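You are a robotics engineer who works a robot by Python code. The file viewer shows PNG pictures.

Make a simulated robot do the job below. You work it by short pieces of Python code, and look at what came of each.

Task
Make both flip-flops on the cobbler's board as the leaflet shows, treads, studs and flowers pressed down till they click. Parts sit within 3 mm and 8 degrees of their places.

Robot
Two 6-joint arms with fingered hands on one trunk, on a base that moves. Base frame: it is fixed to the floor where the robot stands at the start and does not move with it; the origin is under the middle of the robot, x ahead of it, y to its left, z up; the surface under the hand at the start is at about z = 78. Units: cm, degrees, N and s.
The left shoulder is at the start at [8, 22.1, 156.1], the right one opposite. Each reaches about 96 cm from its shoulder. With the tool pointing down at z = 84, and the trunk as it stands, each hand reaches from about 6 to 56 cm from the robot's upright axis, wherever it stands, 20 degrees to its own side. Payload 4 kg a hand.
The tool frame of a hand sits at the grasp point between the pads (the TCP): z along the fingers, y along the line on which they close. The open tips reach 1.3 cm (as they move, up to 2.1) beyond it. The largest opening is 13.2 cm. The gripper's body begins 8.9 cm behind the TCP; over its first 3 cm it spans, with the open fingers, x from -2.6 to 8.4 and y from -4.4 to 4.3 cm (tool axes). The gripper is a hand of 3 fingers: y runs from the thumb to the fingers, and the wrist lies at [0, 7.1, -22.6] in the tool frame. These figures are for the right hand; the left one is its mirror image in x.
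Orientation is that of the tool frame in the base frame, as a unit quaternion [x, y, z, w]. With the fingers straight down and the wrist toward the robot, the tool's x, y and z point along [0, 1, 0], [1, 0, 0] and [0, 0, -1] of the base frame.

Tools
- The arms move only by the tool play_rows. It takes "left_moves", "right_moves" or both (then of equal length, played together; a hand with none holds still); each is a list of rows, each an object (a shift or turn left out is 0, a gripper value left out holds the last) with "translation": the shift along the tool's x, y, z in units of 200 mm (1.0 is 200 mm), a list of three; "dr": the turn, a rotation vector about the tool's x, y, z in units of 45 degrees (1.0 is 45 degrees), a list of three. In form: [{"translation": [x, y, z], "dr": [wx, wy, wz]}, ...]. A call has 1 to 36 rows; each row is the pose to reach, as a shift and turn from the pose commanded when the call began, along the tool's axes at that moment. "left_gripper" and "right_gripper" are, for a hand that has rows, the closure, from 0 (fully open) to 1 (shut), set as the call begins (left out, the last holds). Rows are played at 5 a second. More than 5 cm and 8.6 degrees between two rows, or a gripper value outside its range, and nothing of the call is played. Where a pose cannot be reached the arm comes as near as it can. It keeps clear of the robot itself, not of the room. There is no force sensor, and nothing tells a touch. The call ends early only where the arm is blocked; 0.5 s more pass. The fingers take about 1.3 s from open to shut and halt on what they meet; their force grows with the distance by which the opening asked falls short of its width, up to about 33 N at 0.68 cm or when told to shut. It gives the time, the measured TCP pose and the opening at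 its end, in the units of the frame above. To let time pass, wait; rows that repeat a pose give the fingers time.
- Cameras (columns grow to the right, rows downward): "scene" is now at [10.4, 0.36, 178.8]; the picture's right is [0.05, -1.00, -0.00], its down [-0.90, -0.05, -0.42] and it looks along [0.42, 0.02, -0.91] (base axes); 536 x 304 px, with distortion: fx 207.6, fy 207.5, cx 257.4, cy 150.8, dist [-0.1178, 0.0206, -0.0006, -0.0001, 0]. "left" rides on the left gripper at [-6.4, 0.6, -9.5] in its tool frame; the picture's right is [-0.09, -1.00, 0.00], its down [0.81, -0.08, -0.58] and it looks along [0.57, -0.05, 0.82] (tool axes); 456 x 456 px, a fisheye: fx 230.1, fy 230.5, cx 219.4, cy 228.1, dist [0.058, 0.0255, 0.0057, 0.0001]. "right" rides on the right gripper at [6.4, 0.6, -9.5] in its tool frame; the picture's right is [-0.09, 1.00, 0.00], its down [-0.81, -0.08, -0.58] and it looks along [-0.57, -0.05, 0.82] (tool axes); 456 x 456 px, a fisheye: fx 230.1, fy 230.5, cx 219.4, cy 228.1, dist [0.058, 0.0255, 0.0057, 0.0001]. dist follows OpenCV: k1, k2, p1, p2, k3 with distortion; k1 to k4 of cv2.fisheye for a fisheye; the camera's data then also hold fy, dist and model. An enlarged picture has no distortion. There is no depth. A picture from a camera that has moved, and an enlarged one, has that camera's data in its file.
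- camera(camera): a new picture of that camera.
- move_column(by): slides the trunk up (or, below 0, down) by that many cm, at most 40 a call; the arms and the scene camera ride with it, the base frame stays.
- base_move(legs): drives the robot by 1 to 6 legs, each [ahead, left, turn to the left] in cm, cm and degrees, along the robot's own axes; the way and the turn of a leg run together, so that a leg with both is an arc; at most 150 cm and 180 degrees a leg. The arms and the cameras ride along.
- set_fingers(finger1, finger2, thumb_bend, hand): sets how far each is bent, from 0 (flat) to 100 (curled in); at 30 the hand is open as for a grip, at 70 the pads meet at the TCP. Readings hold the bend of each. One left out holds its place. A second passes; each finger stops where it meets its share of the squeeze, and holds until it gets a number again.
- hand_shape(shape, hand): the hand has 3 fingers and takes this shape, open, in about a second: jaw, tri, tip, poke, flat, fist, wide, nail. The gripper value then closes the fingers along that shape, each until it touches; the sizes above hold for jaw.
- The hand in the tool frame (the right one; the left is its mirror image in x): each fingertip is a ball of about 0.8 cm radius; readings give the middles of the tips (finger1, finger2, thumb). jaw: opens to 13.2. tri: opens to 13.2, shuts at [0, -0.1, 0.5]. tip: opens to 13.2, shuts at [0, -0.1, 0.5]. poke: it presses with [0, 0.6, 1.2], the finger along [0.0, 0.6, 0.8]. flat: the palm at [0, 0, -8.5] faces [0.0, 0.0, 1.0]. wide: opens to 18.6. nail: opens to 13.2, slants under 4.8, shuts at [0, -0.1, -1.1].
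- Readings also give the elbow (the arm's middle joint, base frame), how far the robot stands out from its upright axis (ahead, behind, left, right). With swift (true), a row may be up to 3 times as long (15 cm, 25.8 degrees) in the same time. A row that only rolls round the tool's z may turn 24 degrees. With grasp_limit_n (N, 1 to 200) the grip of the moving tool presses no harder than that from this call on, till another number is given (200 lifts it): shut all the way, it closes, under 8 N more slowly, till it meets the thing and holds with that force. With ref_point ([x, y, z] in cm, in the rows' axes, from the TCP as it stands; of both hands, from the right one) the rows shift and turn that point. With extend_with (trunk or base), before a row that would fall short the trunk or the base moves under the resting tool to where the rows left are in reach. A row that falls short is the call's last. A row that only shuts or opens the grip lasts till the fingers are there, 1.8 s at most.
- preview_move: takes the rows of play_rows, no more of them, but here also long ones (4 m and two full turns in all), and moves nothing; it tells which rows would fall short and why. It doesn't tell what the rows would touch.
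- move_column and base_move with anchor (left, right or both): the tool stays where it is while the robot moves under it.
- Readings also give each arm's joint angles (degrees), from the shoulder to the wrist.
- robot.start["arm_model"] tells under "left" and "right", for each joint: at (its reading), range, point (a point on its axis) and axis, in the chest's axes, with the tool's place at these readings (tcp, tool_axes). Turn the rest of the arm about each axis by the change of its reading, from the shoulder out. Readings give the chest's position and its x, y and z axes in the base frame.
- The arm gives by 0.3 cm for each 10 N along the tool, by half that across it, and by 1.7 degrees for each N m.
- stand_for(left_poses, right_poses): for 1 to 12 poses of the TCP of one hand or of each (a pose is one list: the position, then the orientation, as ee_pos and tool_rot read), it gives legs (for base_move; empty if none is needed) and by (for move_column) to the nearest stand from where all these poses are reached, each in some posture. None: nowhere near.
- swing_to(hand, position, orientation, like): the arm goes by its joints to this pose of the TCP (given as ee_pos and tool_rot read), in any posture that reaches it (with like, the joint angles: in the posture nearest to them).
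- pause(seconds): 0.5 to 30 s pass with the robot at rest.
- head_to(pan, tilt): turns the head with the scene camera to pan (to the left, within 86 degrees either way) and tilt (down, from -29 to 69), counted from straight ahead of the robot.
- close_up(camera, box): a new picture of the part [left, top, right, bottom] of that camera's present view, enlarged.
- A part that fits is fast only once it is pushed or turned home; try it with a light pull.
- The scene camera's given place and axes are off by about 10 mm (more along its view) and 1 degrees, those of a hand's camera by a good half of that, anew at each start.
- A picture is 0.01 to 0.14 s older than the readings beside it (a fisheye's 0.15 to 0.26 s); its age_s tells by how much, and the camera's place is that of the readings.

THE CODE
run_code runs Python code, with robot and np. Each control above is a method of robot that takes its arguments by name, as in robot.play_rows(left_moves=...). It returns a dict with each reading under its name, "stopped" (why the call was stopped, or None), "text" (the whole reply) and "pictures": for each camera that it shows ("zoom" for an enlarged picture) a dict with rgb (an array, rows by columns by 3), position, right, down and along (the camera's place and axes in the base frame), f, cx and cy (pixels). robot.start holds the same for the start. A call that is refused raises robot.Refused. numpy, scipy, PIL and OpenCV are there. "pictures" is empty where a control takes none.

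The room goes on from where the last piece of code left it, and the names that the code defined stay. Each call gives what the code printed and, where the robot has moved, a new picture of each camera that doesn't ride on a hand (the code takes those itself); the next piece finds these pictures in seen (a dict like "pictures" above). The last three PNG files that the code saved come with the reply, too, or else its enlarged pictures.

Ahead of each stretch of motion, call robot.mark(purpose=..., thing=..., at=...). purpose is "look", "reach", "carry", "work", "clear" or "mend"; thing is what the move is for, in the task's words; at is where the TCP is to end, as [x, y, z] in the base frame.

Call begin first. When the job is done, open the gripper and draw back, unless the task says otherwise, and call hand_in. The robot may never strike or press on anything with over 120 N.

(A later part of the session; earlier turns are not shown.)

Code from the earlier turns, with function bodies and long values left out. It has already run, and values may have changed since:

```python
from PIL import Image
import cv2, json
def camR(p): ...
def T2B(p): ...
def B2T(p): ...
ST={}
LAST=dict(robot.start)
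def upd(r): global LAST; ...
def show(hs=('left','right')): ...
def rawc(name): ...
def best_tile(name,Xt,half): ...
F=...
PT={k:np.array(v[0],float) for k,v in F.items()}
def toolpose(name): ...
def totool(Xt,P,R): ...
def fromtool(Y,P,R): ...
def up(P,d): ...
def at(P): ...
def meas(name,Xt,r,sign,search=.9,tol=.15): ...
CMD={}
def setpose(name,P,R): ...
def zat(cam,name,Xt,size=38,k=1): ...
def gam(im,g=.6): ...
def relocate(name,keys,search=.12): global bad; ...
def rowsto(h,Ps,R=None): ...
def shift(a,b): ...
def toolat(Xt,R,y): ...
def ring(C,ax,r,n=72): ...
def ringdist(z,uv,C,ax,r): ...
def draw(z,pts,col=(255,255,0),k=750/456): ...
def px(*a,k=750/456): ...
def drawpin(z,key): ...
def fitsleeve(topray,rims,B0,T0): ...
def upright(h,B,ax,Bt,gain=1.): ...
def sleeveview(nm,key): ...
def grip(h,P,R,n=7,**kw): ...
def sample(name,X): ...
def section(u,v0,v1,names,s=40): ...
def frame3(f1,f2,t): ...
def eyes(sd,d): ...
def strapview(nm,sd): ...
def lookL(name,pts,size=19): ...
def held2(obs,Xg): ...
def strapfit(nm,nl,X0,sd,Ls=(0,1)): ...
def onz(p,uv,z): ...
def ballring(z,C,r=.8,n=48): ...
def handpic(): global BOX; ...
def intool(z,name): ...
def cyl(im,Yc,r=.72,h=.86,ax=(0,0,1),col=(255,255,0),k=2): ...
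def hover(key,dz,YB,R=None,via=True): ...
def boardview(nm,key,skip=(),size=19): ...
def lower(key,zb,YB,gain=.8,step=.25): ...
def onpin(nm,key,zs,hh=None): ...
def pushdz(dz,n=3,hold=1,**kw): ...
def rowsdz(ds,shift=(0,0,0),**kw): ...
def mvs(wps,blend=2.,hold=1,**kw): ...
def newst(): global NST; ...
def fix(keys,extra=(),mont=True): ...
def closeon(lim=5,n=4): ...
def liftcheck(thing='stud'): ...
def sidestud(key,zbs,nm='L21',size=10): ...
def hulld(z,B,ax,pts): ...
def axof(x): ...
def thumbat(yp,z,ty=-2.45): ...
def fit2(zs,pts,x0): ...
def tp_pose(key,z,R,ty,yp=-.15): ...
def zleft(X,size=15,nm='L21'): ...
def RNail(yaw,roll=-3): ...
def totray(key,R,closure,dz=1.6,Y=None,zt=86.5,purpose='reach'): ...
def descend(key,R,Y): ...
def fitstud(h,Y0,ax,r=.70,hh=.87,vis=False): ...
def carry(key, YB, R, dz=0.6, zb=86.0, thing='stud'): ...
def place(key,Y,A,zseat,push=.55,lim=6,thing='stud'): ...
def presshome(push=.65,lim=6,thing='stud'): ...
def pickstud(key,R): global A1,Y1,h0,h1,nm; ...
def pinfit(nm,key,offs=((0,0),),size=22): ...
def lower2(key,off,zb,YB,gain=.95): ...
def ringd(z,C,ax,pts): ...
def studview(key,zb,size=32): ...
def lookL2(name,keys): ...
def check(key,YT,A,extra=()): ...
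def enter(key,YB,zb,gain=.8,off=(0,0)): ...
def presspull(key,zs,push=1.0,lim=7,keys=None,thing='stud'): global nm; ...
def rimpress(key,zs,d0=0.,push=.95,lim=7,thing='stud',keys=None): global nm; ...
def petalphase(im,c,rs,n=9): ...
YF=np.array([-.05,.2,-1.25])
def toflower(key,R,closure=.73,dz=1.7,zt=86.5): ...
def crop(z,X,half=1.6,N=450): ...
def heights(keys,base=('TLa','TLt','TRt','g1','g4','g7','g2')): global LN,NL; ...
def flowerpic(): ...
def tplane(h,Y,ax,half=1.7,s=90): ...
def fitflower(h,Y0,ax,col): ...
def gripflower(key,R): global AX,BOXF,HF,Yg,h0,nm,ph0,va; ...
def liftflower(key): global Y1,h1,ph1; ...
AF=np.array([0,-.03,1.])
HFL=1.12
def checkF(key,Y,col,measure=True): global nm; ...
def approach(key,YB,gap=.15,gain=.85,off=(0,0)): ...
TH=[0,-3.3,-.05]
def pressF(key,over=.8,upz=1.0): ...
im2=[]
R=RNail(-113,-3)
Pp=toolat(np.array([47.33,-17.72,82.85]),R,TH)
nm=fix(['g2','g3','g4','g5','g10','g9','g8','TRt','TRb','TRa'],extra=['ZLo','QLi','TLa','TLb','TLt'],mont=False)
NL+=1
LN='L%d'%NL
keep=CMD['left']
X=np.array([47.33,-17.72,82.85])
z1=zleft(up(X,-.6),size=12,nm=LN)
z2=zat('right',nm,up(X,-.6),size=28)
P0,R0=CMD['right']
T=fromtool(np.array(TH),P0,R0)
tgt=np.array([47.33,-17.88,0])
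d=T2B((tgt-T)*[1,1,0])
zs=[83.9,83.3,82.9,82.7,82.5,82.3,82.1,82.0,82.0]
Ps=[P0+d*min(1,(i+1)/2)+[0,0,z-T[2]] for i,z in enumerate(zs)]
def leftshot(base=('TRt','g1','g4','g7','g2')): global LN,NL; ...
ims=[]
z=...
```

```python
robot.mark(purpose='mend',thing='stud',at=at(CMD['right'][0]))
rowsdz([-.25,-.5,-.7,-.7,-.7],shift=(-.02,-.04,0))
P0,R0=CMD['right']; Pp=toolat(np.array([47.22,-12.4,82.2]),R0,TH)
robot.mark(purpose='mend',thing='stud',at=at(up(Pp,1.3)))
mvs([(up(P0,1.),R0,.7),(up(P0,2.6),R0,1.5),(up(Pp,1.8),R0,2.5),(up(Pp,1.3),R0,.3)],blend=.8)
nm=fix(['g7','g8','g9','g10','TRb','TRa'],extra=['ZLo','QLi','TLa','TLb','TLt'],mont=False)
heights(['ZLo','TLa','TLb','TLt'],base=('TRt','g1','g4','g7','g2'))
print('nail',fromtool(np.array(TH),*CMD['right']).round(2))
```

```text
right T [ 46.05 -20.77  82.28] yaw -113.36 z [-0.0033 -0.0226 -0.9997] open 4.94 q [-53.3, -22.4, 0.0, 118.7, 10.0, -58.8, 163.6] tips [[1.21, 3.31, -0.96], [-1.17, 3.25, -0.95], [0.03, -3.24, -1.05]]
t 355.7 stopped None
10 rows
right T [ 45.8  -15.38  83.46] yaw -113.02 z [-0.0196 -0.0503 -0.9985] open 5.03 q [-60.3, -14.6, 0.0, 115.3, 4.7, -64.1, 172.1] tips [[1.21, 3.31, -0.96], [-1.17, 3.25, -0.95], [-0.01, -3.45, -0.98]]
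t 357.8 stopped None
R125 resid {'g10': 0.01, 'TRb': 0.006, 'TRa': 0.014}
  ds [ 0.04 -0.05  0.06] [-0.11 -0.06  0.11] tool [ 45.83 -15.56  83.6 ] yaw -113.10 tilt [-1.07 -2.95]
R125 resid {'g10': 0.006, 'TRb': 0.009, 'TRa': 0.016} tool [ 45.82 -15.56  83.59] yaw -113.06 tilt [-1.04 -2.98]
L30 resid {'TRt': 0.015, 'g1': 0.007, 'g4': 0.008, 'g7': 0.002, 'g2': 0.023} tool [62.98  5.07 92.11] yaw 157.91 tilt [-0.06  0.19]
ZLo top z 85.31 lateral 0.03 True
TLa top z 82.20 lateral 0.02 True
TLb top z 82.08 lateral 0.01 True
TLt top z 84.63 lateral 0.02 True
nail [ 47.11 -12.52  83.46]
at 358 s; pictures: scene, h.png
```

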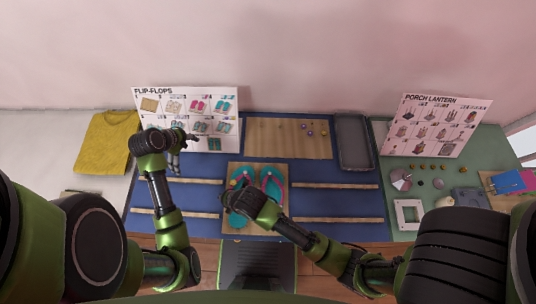

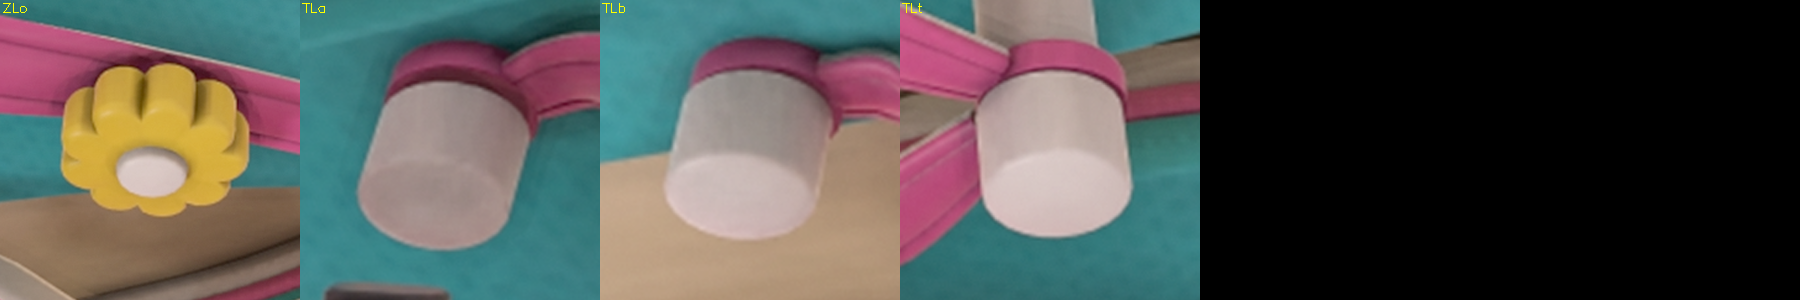

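```python
P0,R0=CMD['right']; T=fromtool(np.array(TH),P0,R0); tgt=np.array([47.2,-12.42,0]); d=T2B((tgt-T)*[1,1,0])
zs=[83.0,82.5,82.2,81.85,81.5,81.25,81.25,81.25]
Ps=[P0+d*min(1,(i+1)/2)+[0,0,z-T[2]] for i,z in enumerate(zs)]
robot.mark(purpose='mend',thing='stud',at=at(Ps[2]))
upd(robot.play_rows(right_moves=rowsto('right',Ps))); CMD['right']=(Ps[-1],R0); show(['right']); print(B2T(Ps[-1]).round(2))
robot.mark(purpose='clear',thing='stud',at=at(up(Ps[-1],2.4)))
rowsdz([.5,1.2,1.9,2.3,2.4])
heights(['ZLo','TLa','TLb','TLt','TRa','TRb','TRt'],base=('g1','g4','g7','g2','g3','g5'))
```

```text
right T [ 46.   -14.91  82.17] yaw -113.13 z [-0.0093 -0.0265 -0.9996] open 5.0 q [-60.2, -14.9, 0.0, 113.0, 5.1, -60.0, 171.7] tips [[1.21, 3.31, -0.96], [-1.17, 3.25, -0.95], [0.02, -3.39, -0.97]]
t 360.0 stopped None
[ 45.91 -15.45  81.38]
right T [ 45.8  -15.28  83.77] yaw -113.02 z [-0.0196 -0.0503 -0.9985] open 5.03 q [-60.2, -14.4, 0.0, 115.4, 4.8, -64.4, 172.0] tips [[1.21, 3.31, -0.96], [-1.17, 3.25, -0.95], [0.02, -3.39, -0.97]]
t 361.4 stopped None
L31 resid {'g1': 0.01, 'g7': 0.003, 'g2': 0.007} tool [62.99  5.08 92.12] yaw 157.93 tilt [-0.07  0.21]
ZLo top z 85.31 lateral 0.04 True
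TLa top z 82.07 lateral 0.04 True
TLb top z 82.08 lateral 0.01 True
TLt top z 84.62 lateral 0.03 True
TRa top z 82.08 lateral 0.02 True
TRb top z 82.07 lateral 0.01 True
TRt top z 84.66 lateral 0.03 True
at 361 s; pictures: scene, h.png
```

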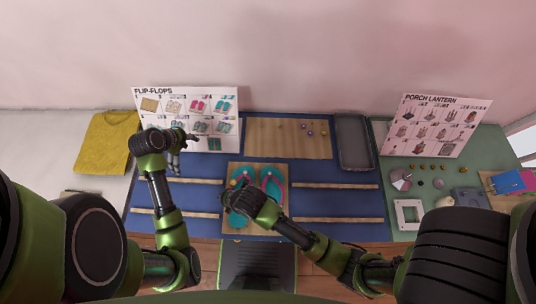

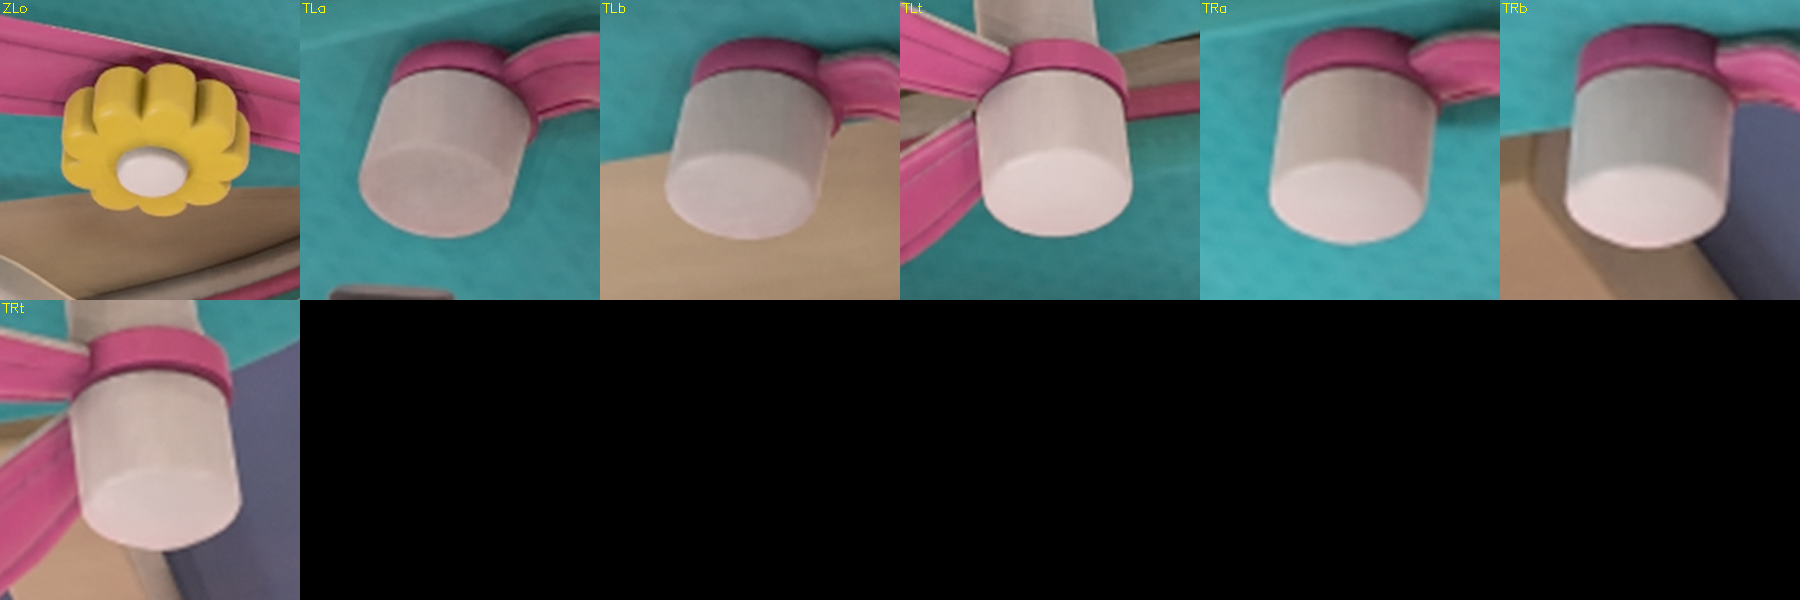

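```python
def hz(name,k,r=None,sg=None):
    m=meas(name,PT[k],r or F[k][1],F[k][2] if sg is None else sg,search=.3,tol=.04); p=rawc(name); d=B2T(camR(p)@m['d']); o=B2T(p['position'])
    N=PT[k]; t=((N-o)[:2]@d[:2])/(d[:2]@d[:2]); X=o+t*d; return X[2],m['ok']
keep=CMD['left']
for name in ('L25','L26','L27','L30','L31'):
    try:
        relocate(name,['g1','g4','g7','g2'],search=.15); print(name,[(k,round(hz(name,k)[0],3)) for k in('TLt','TRt','TLa')])
    except Exception as e: print(name,e)
CMD['left']=keep
a=[crop(best_tile(n,PT['TLt'],1.5)[2],up(PT['TLt'],-.5),half=1.6,N=500) for n in('L25','L31')]
Image.fromarray(np.hstack([gam(x,.8) for x in a])).save('b.png')
```

```text
L25 resid {'g1': 0.008, 'g4': 0.009, 'g7': 0.002, 'g2': 0.017} tool [63.01  5.11 92.1 ] yaw 157.92 tilt [-0.07  0.22]
L25 [('TLt', np.float64(84.672)), ('TRt', np.float64(84.671)), ('TLa', np.float64(82.072))]
L26 resid {'g1': 0.006, 'g4': 0.011, 'g7': 0.001, 'g2': 0.018} tool [62.96  5.07 92.07] yaw 157.92 tilt [-0.08  0.19]
L26 [('TLt', np.float64(84.659)), ('TRt', np.float64(84.666)), ('TLa', np.float64(82.091))]
L27 resid {'g1': 0.008, 'g4': 0.009, 'g7': 0.001, 'g2': 0.02} tool [63.01  5.11 92.11] yaw 157.91 tilt [-0.07  0.18]
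L27 [('TLt', np.float64(84.714)), ('TRt', np.float64(84.675)), ('TLa', np.float64(82.201))]
L30 resid {'g1': 0.008, 'g4': 0.008, 'g7': 0.001, 'g2': 0.017} tool [62.99  5.08 92.12] yaw 157.92 tilt [-0.07  0.19]
L30 [('TLt', np.float64(84.625)), ('TRt', np.float64(84.672)), ('TLa', np.float64(82.213))]
L31 resid {'g1': 0.007, 'g4': 0.01, 'g7': 0.002, 'g2': 0.017} tool [62.99  5.08 92.12] yaw 157.92 tilt [-0.05  0.2 ]
L31 [('TLt', np.float64(84.625)), ('TRt', np.float64(84.667)), ('TLa', np.float64(82.068))]
at 361 s; pictures: b.png
```

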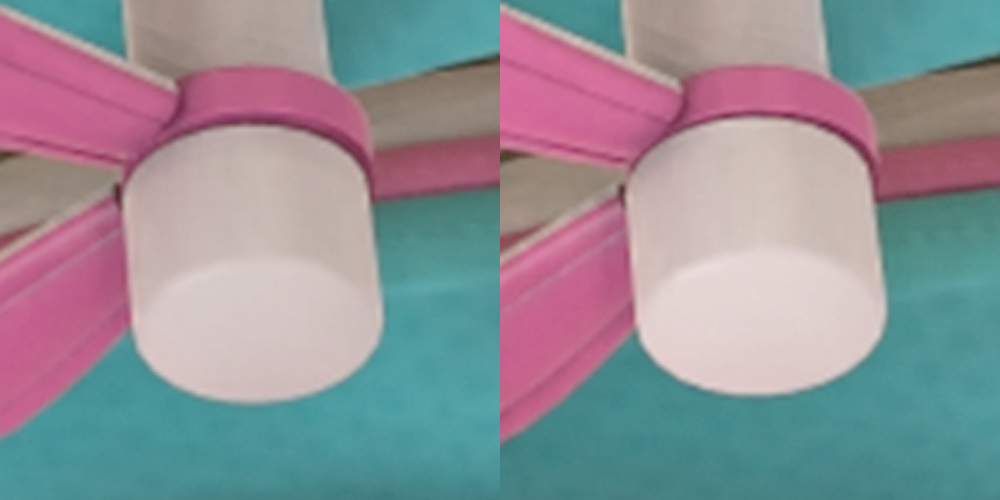

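```python
ims=[]
for k in ['TLt','TRt','TLa','TLb','TRa','TRb']:
    z=zleft(up(PT[k],-.8),size=7,nm=LN); ims.append(cv2.resize(gam(z['rgb'],.8),(600,600),interpolation=cv2.INTER_CUBIC))
Image.fromarray(np.vstack([np.hstack(ims[:3]),np.hstack(ims[3:])])).save('b.png')
print(LAST.keys())
```

```text
dict_keys(['stopped', 'text', 'time', 'left_ee_pos', 'left_tool_rot', 'left_opening', 'left_shape', 'left_bend', 'left_fingertips', 'left_joint angles', 'left_elbow', 'right_ee_pos', 'right_tool_rot', 'right_opening', 'right_shape', 'right_bend', 'right_fingertips', 'right_joint angles', 'right_elbow', 'trunk travel left (down, up)', 'robot x, y, heading', 'stands out', 'chest position', 'chest axes', 'head pan, tilt', 'pictures', 'arm_model', "left joints allow a turn about the tool's z of", "right joints allow a turn about the tool's z of", 'stopped in row 13 (right hand)'])
at 361 s; pictures: b.png
```

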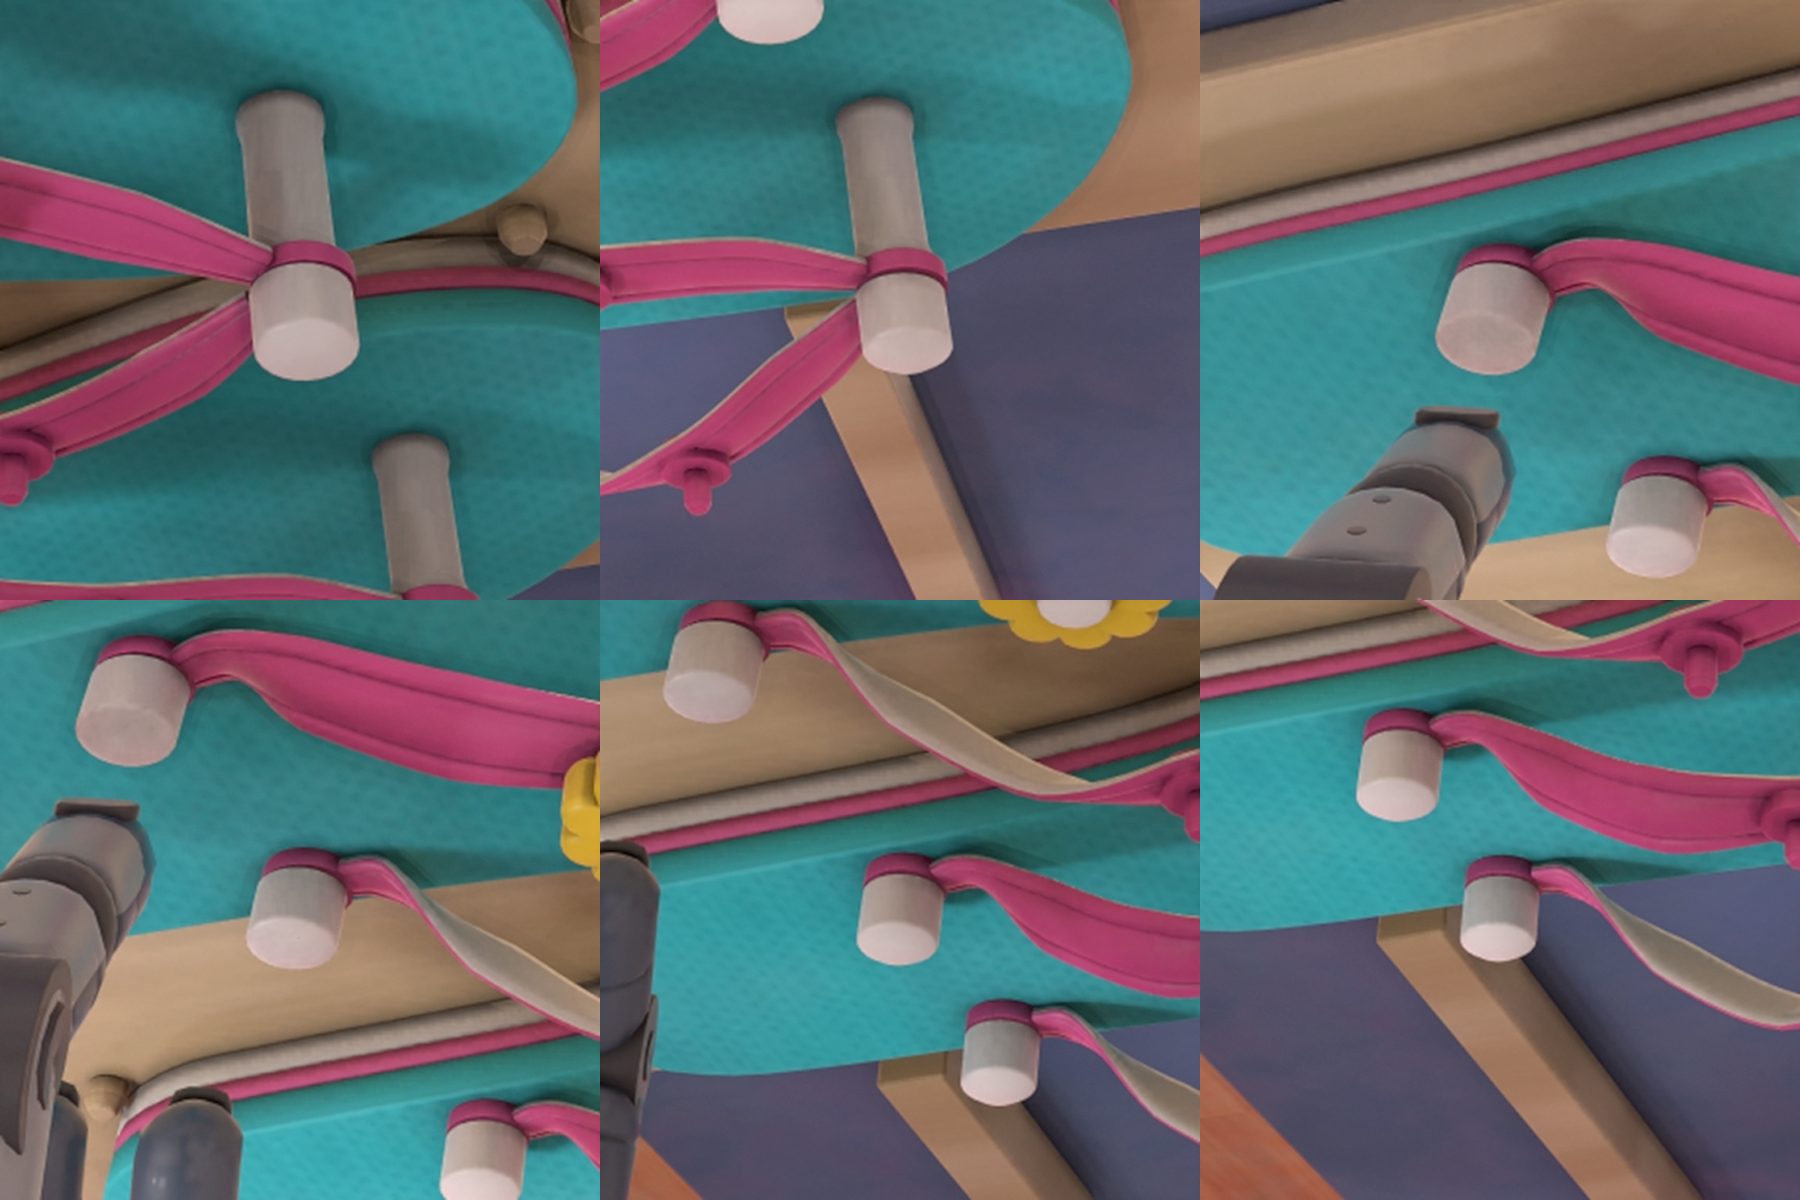

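```python
print(YF,AF,HFL)
for yaw in (-75,-90):
    R=RNail(yaw); Pg=toolat(np.array([59.87,-17.01,84.63]),R,[-.06,.25,-1.11])
    print(yaw,[fromtool(np.array(y),Pg,R).round(2) for y in ([1.2,1.6,-.35],[-1.2,1.6,-.35],[0,-1.6,-.35])])
z=zleft(np.array([58,-17,84.]),size=30,nm=LN)
for ang in (136,203):
  for r in (1,1.5,2,2.5):
    draw(z,[np.array([59.87+r*np.cos(np.radians(ang)),-17.01+r*np.sin(np.radians(ang)),zz]) for zz in(83.8,84.0)],(0,255,0))
Image.fromarray(z['big']).save('b.png')
```

```text
[-0.05  0.2  -1.25] [ 0.   -0.03  1.  ] 1.12
-75 [array([ 61.45, -18.02,  83.94]), array([ 59.13, -18.65,  83.94]), array([ 59.46, -15.25,  83.77])]
-90 [array([ 61.13, -18.4 ,  83.94]), array([ 58.73, -18.4 ,  83.94]), array([ 59.93, -15.2 ,  83.77])]
at 361 s; pictures: b.png
```

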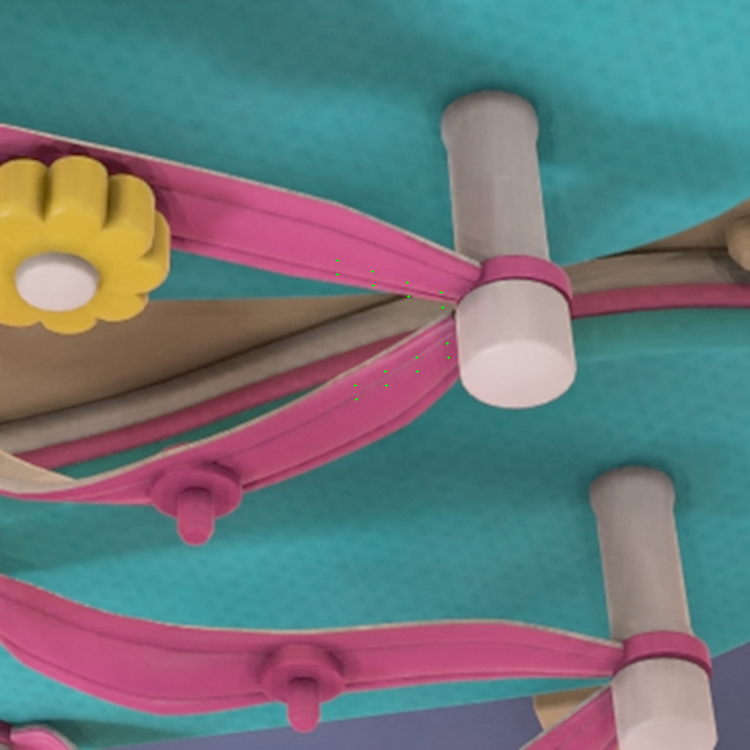

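```python
PT['TLt'][2]=84.63
P0,R0=CMD['right']; R=RNail(-88); YS=[-.06,.25,-1.05]; Ph=toolat(up(PT['TLt'],1.5),R,YS)
robot.mark(purpose='mend',thing='stud',at=at(Ph))
Rm=RNail(-104)
mvs([(np.array([P0[0]+.5,P0[1],87.3]),R0,2.5),(np.array([*(P0*.5+Ph*.5)[:2],87.3]),Rm,3.5),(np.array([Ph[0],Ph[1],87.]),R,3.5),(up(Ph,.35),R,1.5),(Ph,R,.3)],blend=1.5,right_gripper=.81)
FX=['g2','g3','g4','g5','g10','TLa','TRt','TRb','TRa','TLb']
nm=fix(FX+['ZLo'],extra=['TLt'])
m=meas(nm,PT['TLt'],.7,0,search=.3,tol=.05); print((m['X']-PT['TLt']).round(2),m['ok'],m['r'],totool(PT['TLt'],*CMD['right']).round(2))
leftshot(); studview('TLt',83.76,size=45);
```

```text
12 rows
right T [ 59.9  -16.83  84.94] yaw -87.90 z [-0.0015 -0.0506 -0.9987] open 2.51 q [-36.8, 1.0, 0.0, 102.4, 30.4, -81.8, 125.7] tips [[1.22, 2.07, -1.05], [-1.14, 2.05, -1.12], [0.13, -2.21, -1.11]]
t 364.0 stopped None
R126 resid {'g2': 0.023, 'g3': 0.011, 'g5': 0.024, 'TLa': 0.009, 'TRt': 0.01, 'TRa': 0.016, 'TLb': 0.003, 'ZLo': 0.069}
  ds [0.09 0.05 0.15] [0.09 0.   0.07] tool [ 60.   -16.69  85.1 ] yaw -87.96 tilt [-0.12 -2.88]
R126 resid {'g2': 0.018, 'g3': 0.007, 'g5': 0.02, 'TLa': 0.007, 'TRt': 0.005, 'TRa': 0.012, 'TLb': 0.006, 'ZLo': 0.079} tool [ 60.01 -16.7   85.09] yaw -87.97 tilt [-0.18 -2.89]
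[-0.02  0.04  0.  ] True 0.7101600121802322 [-0.15  0.28  0.48]
at 364 s; pictures: scene, m.png, b.png
```

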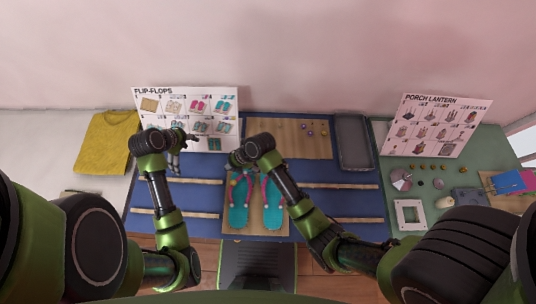

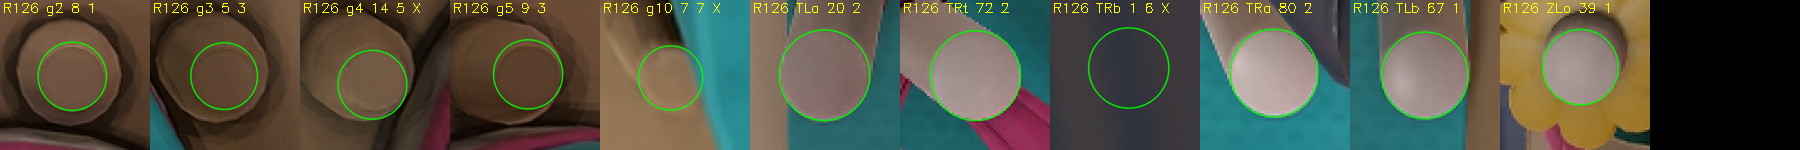

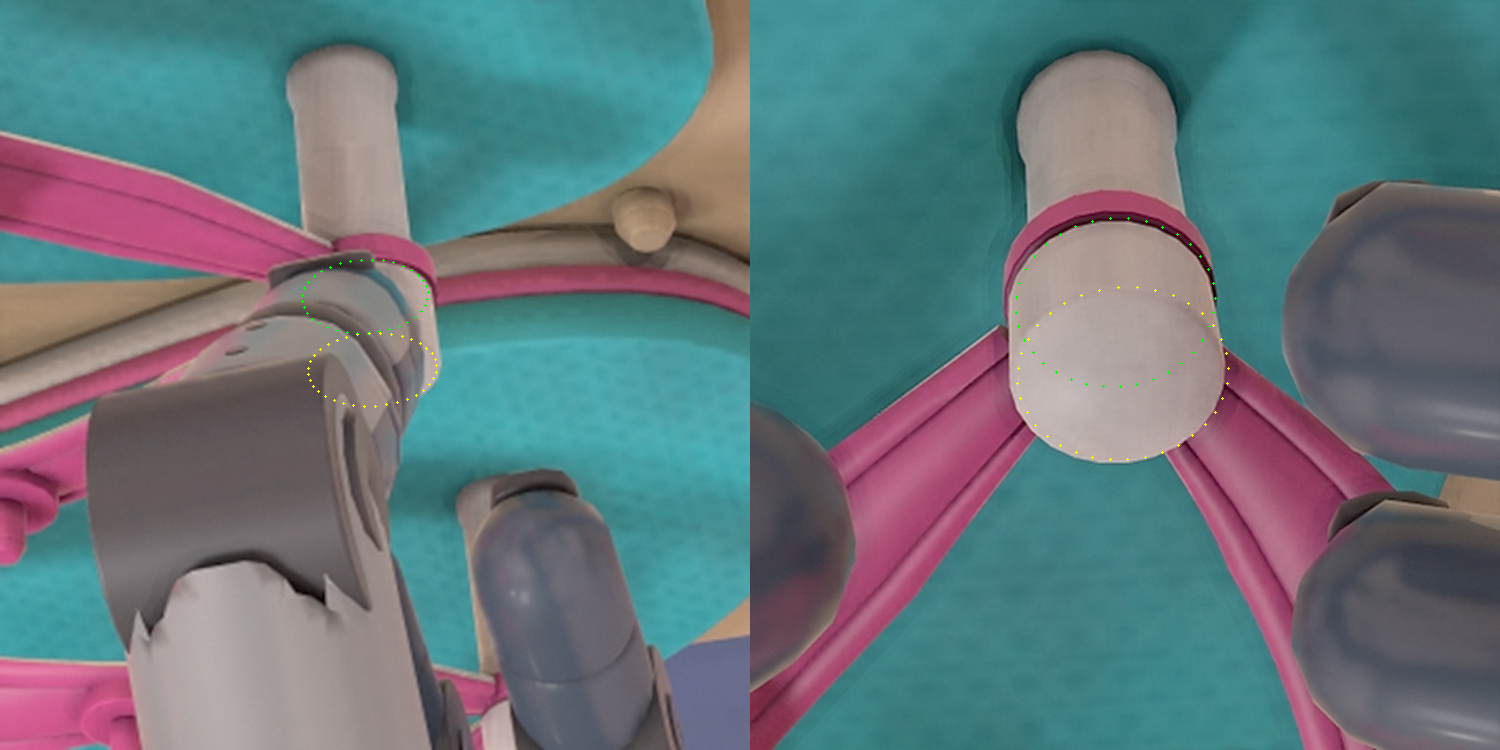

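```python
PT['TLt'][:2]=[59.86,-16.97]
Pg=toolat(PT['TLt'],R,YS); robot.mark(purpose='mend',thing='stud',at=at(Pg))
P0,R0=CMD['right']; Ps=[P0+(Pg-P0)*np.array([min(1,s*1.6),min(1,s*1.6),s]) for s in(.25,.6,.88,1.)]
upd(robot.play_rows(right_moves=rowsto('right',Ps,R))); CMD['right']=(Pg,R)
closeon(lim=3,n=5)
nm=fix(FX,extra=['TLt'],mont=False); a=studview('TLt',83.76,size=45)
robot.mark(purpose='work',thing='stud',at=at(up(CMD['right'][0],.3)))
rowsdz([.1,.2,.3,.3,.3],right_gripper=1.,grasp_limit_n=3)
nm=fix(FX,extra=['TLt'],mont=False); b=studview('TLt',83.76,size=45)
Image.fromarray(np.vstack([np.hstack([z['big'] for z in a]),np.hstack([z['big'] for z in b])])).resize((1300,1300),Image.LANCZOS).save('b.png')
```

```text
right T [ 59.88 -16.71  83.36] yaw -87.90 z [-0.0035 -0.0502 -0.9987] open 0.51 q [-36.9, 0.6, 0.0, 100.2, 30.6, -79.5, 124.5] tips [[1.25, 0.98, -1.14], [-1.18, 1.22, -1.23], [-0.07, -1.03, -1.21]]
t 366.9 stopped None
R127 resid {'g2': 0.022, 'g4': 0.027, 'g5': 0.026, 'g10': 0.055, 'TLa': 0.008, 'TRt': 0.018, 'TLb': 0.012}
  ds [ 0.02 -0.03 -0.04] [-0.08  0.04  0.13] tool [ 59.89 -16.72  83.38] yaw -87.95 tilt [-0.19 -2.97]
R127 resid {'g2': 0.035, 'g3': 0.019, 'g4': 0.019, 'g5': 0.016, 'TLa': 0.002, 'TRt': 0.018, 'TRa': 0.08, 'TLb': 0.007} tool [ 59.91 -16.71  83.38] yaw -87.92 tilt [-0.23 -2.98]
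right T [ 59.85 -16.68  83.75] yaw -87.90 z [-0.0015 -0.0506 -0.9987] open 0.46 q [-36.9, 0.7, 0.0, 100.6, 30.6, -79.9, 124.6] tips [[1.25, 0.98, -1.14], [-1.23, 1.26, -1.11], [-0.07, -1.03, -1.21]]
t 368.1 stopped None
R128 resid {'g2': 0.013, 'g4': 0.035, 'g5': 0.014, 'TLa': 0.002, 'TRt': 0.009, 'TLb': 0.009}
  ds [ 0.08  0.05 -0.11] [-0.08  0.07  0.02] tool [ 59.95 -16.74  83.6 ] yaw -88.02 tilt [-0.23 -2.89]
R128 resid {'g2': 0.018, 'g3': 0.028, 'g4': 0.064, 'g5': 0.016, 'g10': 0.016, 'TLa': 0.005, 'TRt': 0.009, 'TRa': 0.071, 'TLb': 0.015} tool [ 59.95 -16.74  83.6 ] yaw -87.98 tilt [-0.21 -2.9 ]
at 368 s; pictures: scene, b.png
```

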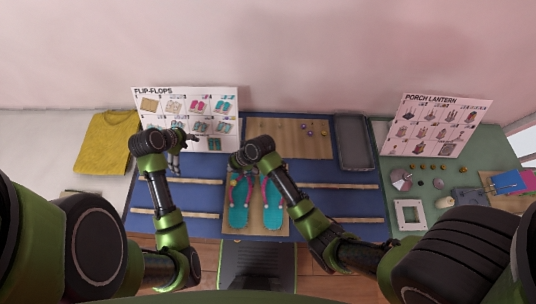

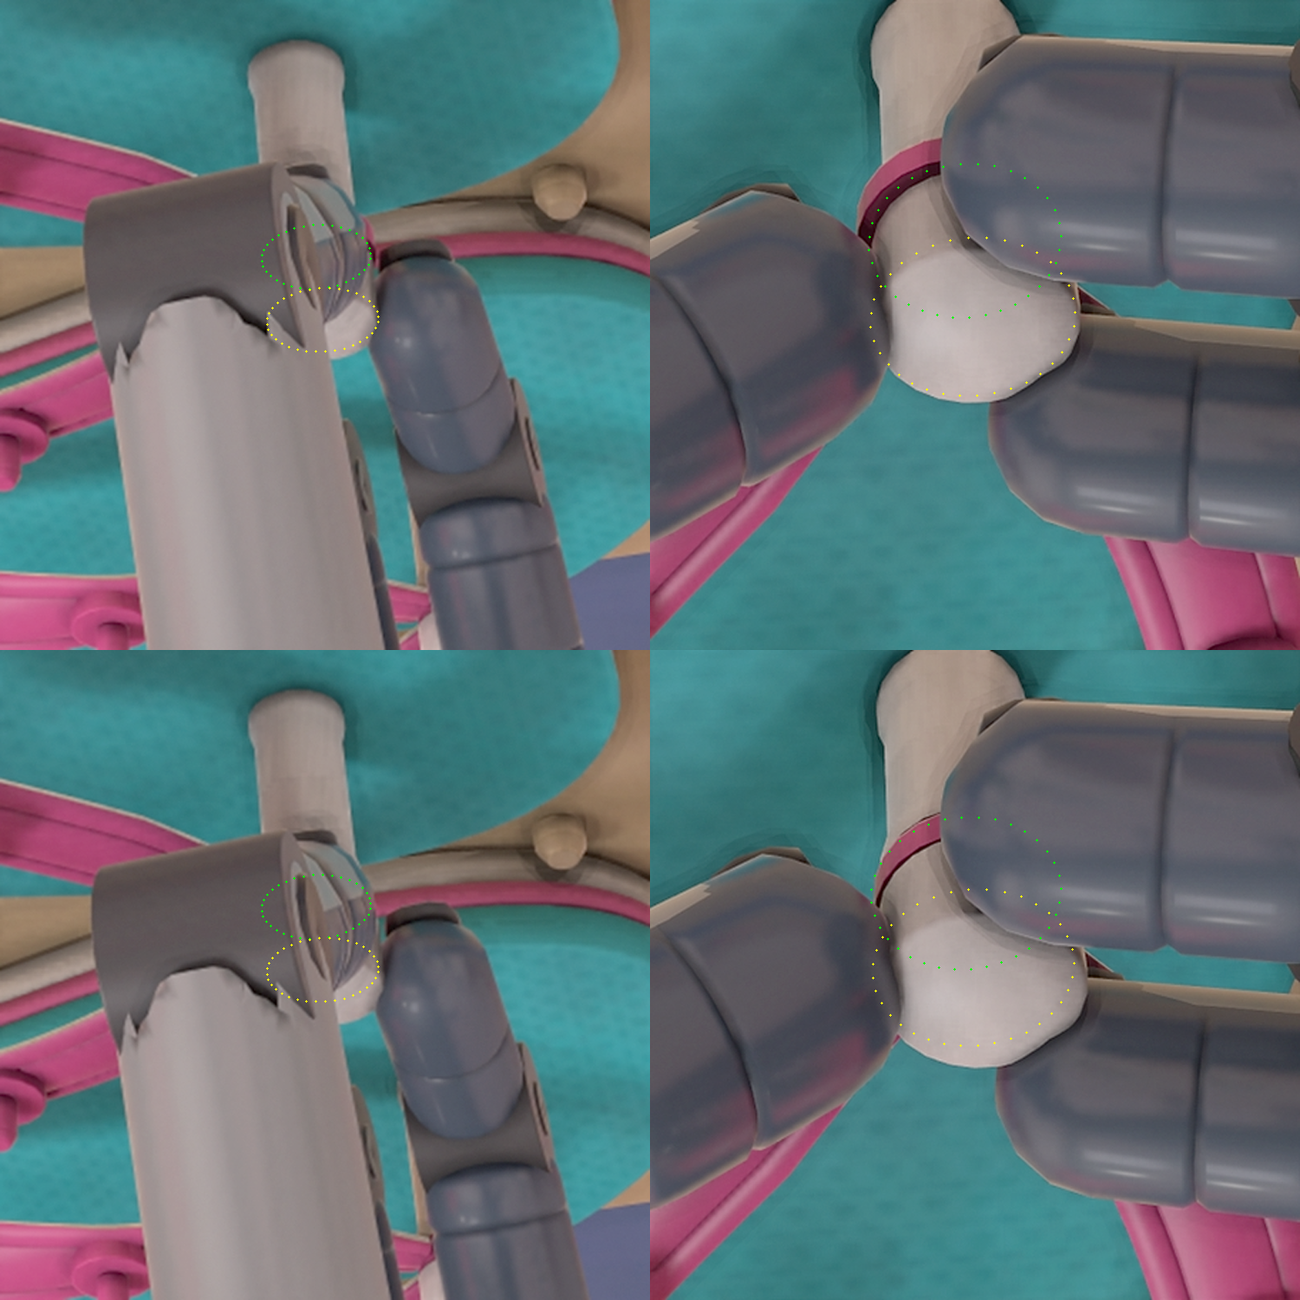

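```python
P0,R0=CMD['right']
robot.mark(purpose='mend',thing='stud',at=at(up(P0,.1)))
rowsdz([.05,.1,.1,.1],right_gripper=.8,grasp_limit_n=200)
P0,R0=CMD['right']; Pp=toolat(np.array([59.86,-17.0,84.78]),R0,TH)
robot.mark(purpose='mend',thing='stud',at=at(up(Pp,1.1)))
mvs([(up(P0,2.3),R0,1.5),(up(Pp,1.45),R0,2.),(up(Pp,1.1),R0,.35)],blend=.8,right_gripper=.62)
nm=fix(FX,extra=['TLt'],mont=False)
PT['TLt'][:]=[59.87,-17.01,84.67]
heights(['ZLo','TLa','TLb','TLt','TRt'],base=('g1','g4','g7','g2'))
print('nail',fromtool(np.array(TH),*CMD['right']).round(2),[fromtool(np.array(y),*CMD['right']).round(2) for y in ([1.2,3.3,-.05],[-1.2,3.3,-.05])])
studview('TLt',83.9,size=45);
```

```text
right T [ 59.89 -16.73  83.82] yaw -87.90 z [-0.0015 -0.0506 -0.9987] open 2.61 q [-36.9, 0.6, 0.0, 100.9, 30.5, -80.1, 124.8] tips [[1.16, 2.06, -0.98], [-1.22, 2.05, -1.12], [0.03, -2.27, -1.07]]
t 369.9 stopped None
8 rows
right T [ 60.   -20.33  86.22] yaw -88.04 z [-0.0012 -0.0486 -0.9988] open 5.03 q [-32.3, -1.9, 0.0, 107.6, 31.8, -86.0, 123.1] tips [[1.21, 3.31, -1.01], [-1.25, 3.27, -0.98], [-0.01, -3.42, -1.07]]
t 371.6 stopped None
R129 resid {'g2': 0.003, 'g3': 0.006, 'g4': 0.018, 'TLa': 0.005, 'TRb': 0.018, 'TRa': 0.01, 'TLb': 0.015}
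  ds [0.05 0.01 0.08] [-0.09  0.2  -0.01] tool [ 59.89 -20.35  86.25] yaw -88.05 tilt [-0.33 -2.87]
R129 resid {'g2': 0.001, 'g3': 0.007, 'g4': 0.026, 'g5': 0.013, 'TLa': 0.007, 'TRb': 0.006, 'TRa': 0.008, 'TLb': 0.007} tool [ 59.89 -20.35  86.25] yaw -88.07 tilt [-0.31 -2.86]
L33 resid {'g1': 0.007, 'g4': 0.01, 'g7': 0.002, 'g2': 0.017} tool [62.99  5.11 92.1 ] yaw 157.95 tilt [-0.06  0.2 ]
ZLo top z 85.38 lateral 0.02 True
TLa top z 82.07 lateral 0.05 True
TLb top z 82.09 lateral 0.02 True
TLt top z 84.80 lateral 0.01 True
TRt top z 84.68 lateral 0.05 True
nail [ 59.78 -17.05  86.14] [array([ 61.2 , -23.6 ,  86.46]), array([ 58.8 , -23.68,  86.48])]
at 372 s; pictures: scene, h.png, b.png
```

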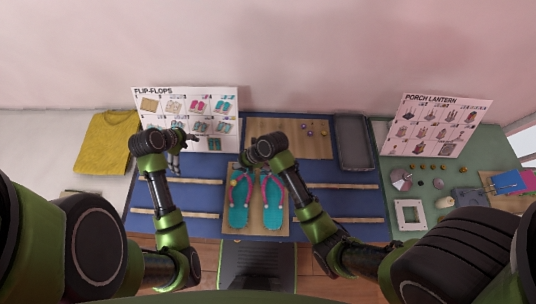

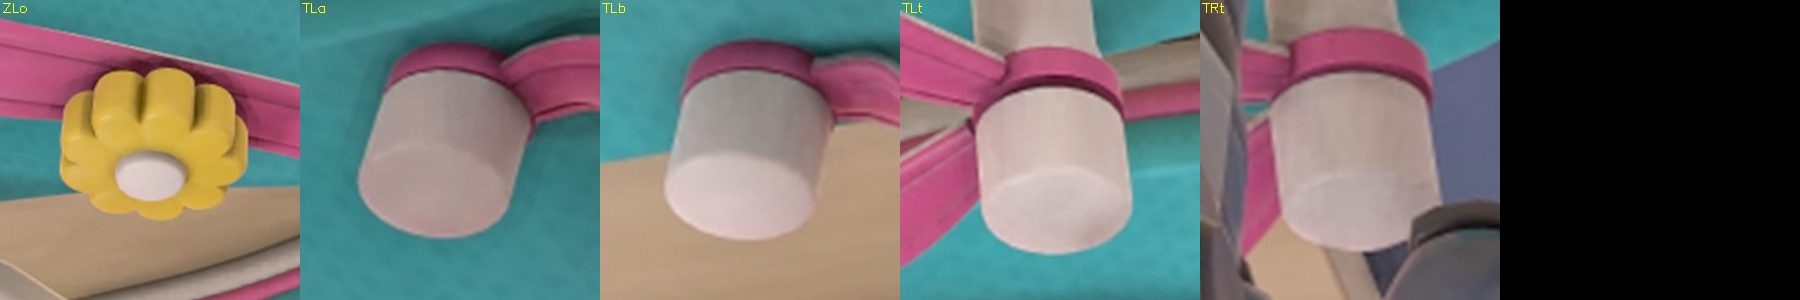

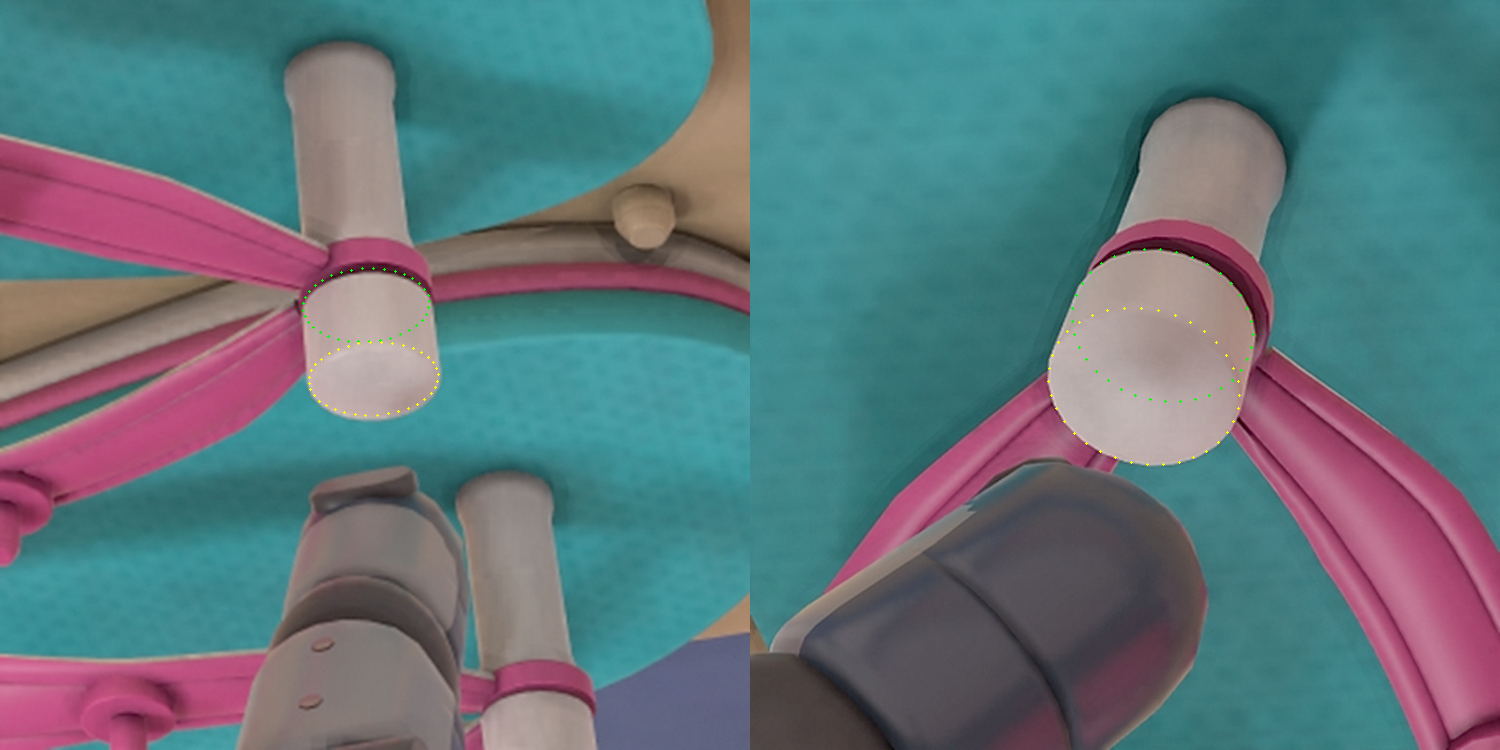

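```python
def thumbpress(X,over=.95,comp=.2,thing='stud',purpose='work',upz=1.4):
    P0,R0=CMD['right']; T=fromtool(np.array(TH),P0,R0); e=np.array(X)-T; d=T2B(e*[1,1,0]); g=e[2]; ey=R0[:,1]*[1,1,0]
    Ps=[P0+d*a+[0,0,b]+ey*comp*c for a,b,c in((.6,g*.35,0),(1,g*.75,0),(1,g,0),(1,g-over*.35,.35),(1,g-over*.7,.7),(1,g-over,1),(1,g-over,1),(1,g-over,1))]
    robot.mark(purpose=purpose,thing=thing,at=at(P0+d+[0,0,g]))
    upd(robot.play_rows(right_moves=rowsto('right',Ps))); CMD['right']=(Ps[-1],R0); show(['right']); print('commanded',B2T(Ps[-1]).round(2))
    Pe=P0+d+[0,0,g+upz]; robot.mark(purpose='clear',thing=thing,at=at(Pe))
    Ps=[P0+d+[0,0,g+b]+ey*comp*c for b,c in((-over*.45,.45),(.15,0),(upz*.65,0),(upz*.93,0),(upz,0))]
    upd(robot.play_rows(right_moves=rowsto('right',Ps))); CMD['right']=(Ps[-1],R0); show(['right'])
thumbpress([59.87,-17.05,84.8],over=1.0,purpose='mend')
heights(['ZLo','TLa','TLb','TLt','TRt'],base=('g1','g4','g7','g2'))
nm=fix(FX,extra=['TLt','ZLo','QLi','QRi','QRo'],mont=False); studview('TLt',83.8,size=45);
for k in ('ZLo','QLi','TLt'):
    m=meas(nm,PT[k]*[1,1,0]+[0,0,85.32 if k=='ZLo' else PT[k][2]],F[k][1],F[k][2] if k!='QLi' else 0,search=.25,tol=.05); print(k,m['X'].round(2),m['ok'])
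```

```text
right T [ 60.06 -20.19  84.82] yaw -87.35 z [ 0.0042 -0.0211 -0.9998] open 4.96 q [-31.5, -2.4, 0.0, 105.5, 33.6, -83.3, 120.2] tips [[1.21, 3.31, -1.01], [-1.25, 3.27, -0.98], [0.04, -3.35, -1.15]]
t 373.7 stopped None
commanded [ 59.99 -20.55  83.91]
right T [ 59.97 -20.3   86.34] yaw -87.79 z [ 5.000e-04 -5.100e-02 -9.987e-01] open 5.04 q [-32.5, -1.8, 0.0, 107.6, 31.7, -86.1, 123.1] tips [[1.21, 3.31, -1.01], [-1.25, 3.27, -0.98], [0.0, -3.53, -0.96]]
t 375.2 stopped None
L34 resid {'g1': 0.009, 'g4': 0.0, 'g7': 0.003, 'g2': 0.008} tool [62.99  5.09 92.13] yaw 157.95 tilt [-0.07  0.21]
ZLo top z 85.37 lateral 0.03 True
TLa top z 82.07 lateral 0.03 True
TLb top z 82.08 lateral 0.01 True
TLt top z 84.66 lateral 0.01 True
TRt top z 84.66 lateral 0.05 True
R130 resid {'g2': 0.024, 'g3': 0.024, 'g4': 0.022, 'TLa': 0.016, 'TRt': 0.428, 'TRb': 0.006, 'TRa': 0.01, 'TLb': 0.006}
  ds [ 0.08 -0.08 -0.1 ] [-0.05  0.15  0.06] tool [ 60.02 -20.29  86.15] yaw -87.85 tilt [-0.13 -2.89]
R130 resid {'g2': 0.01, 'g3': 0.009, 'g4': 0.022, 'TLa': 0.008, 'TRb': 0.011, 'TRa': 0.012, 'TLb': 0.005} tool [ 60.01 -20.29  86.14] yaw -87.83 tilt [-0.15 -2.91]
ZLo [ 55.25 -12.38  85.32] False
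QLi [ 54.93 -19.25  84.83] True
TLt [ 59.88 -17.01  84.67] True
at 375 s; pictures: scene, h.png, b.png
```

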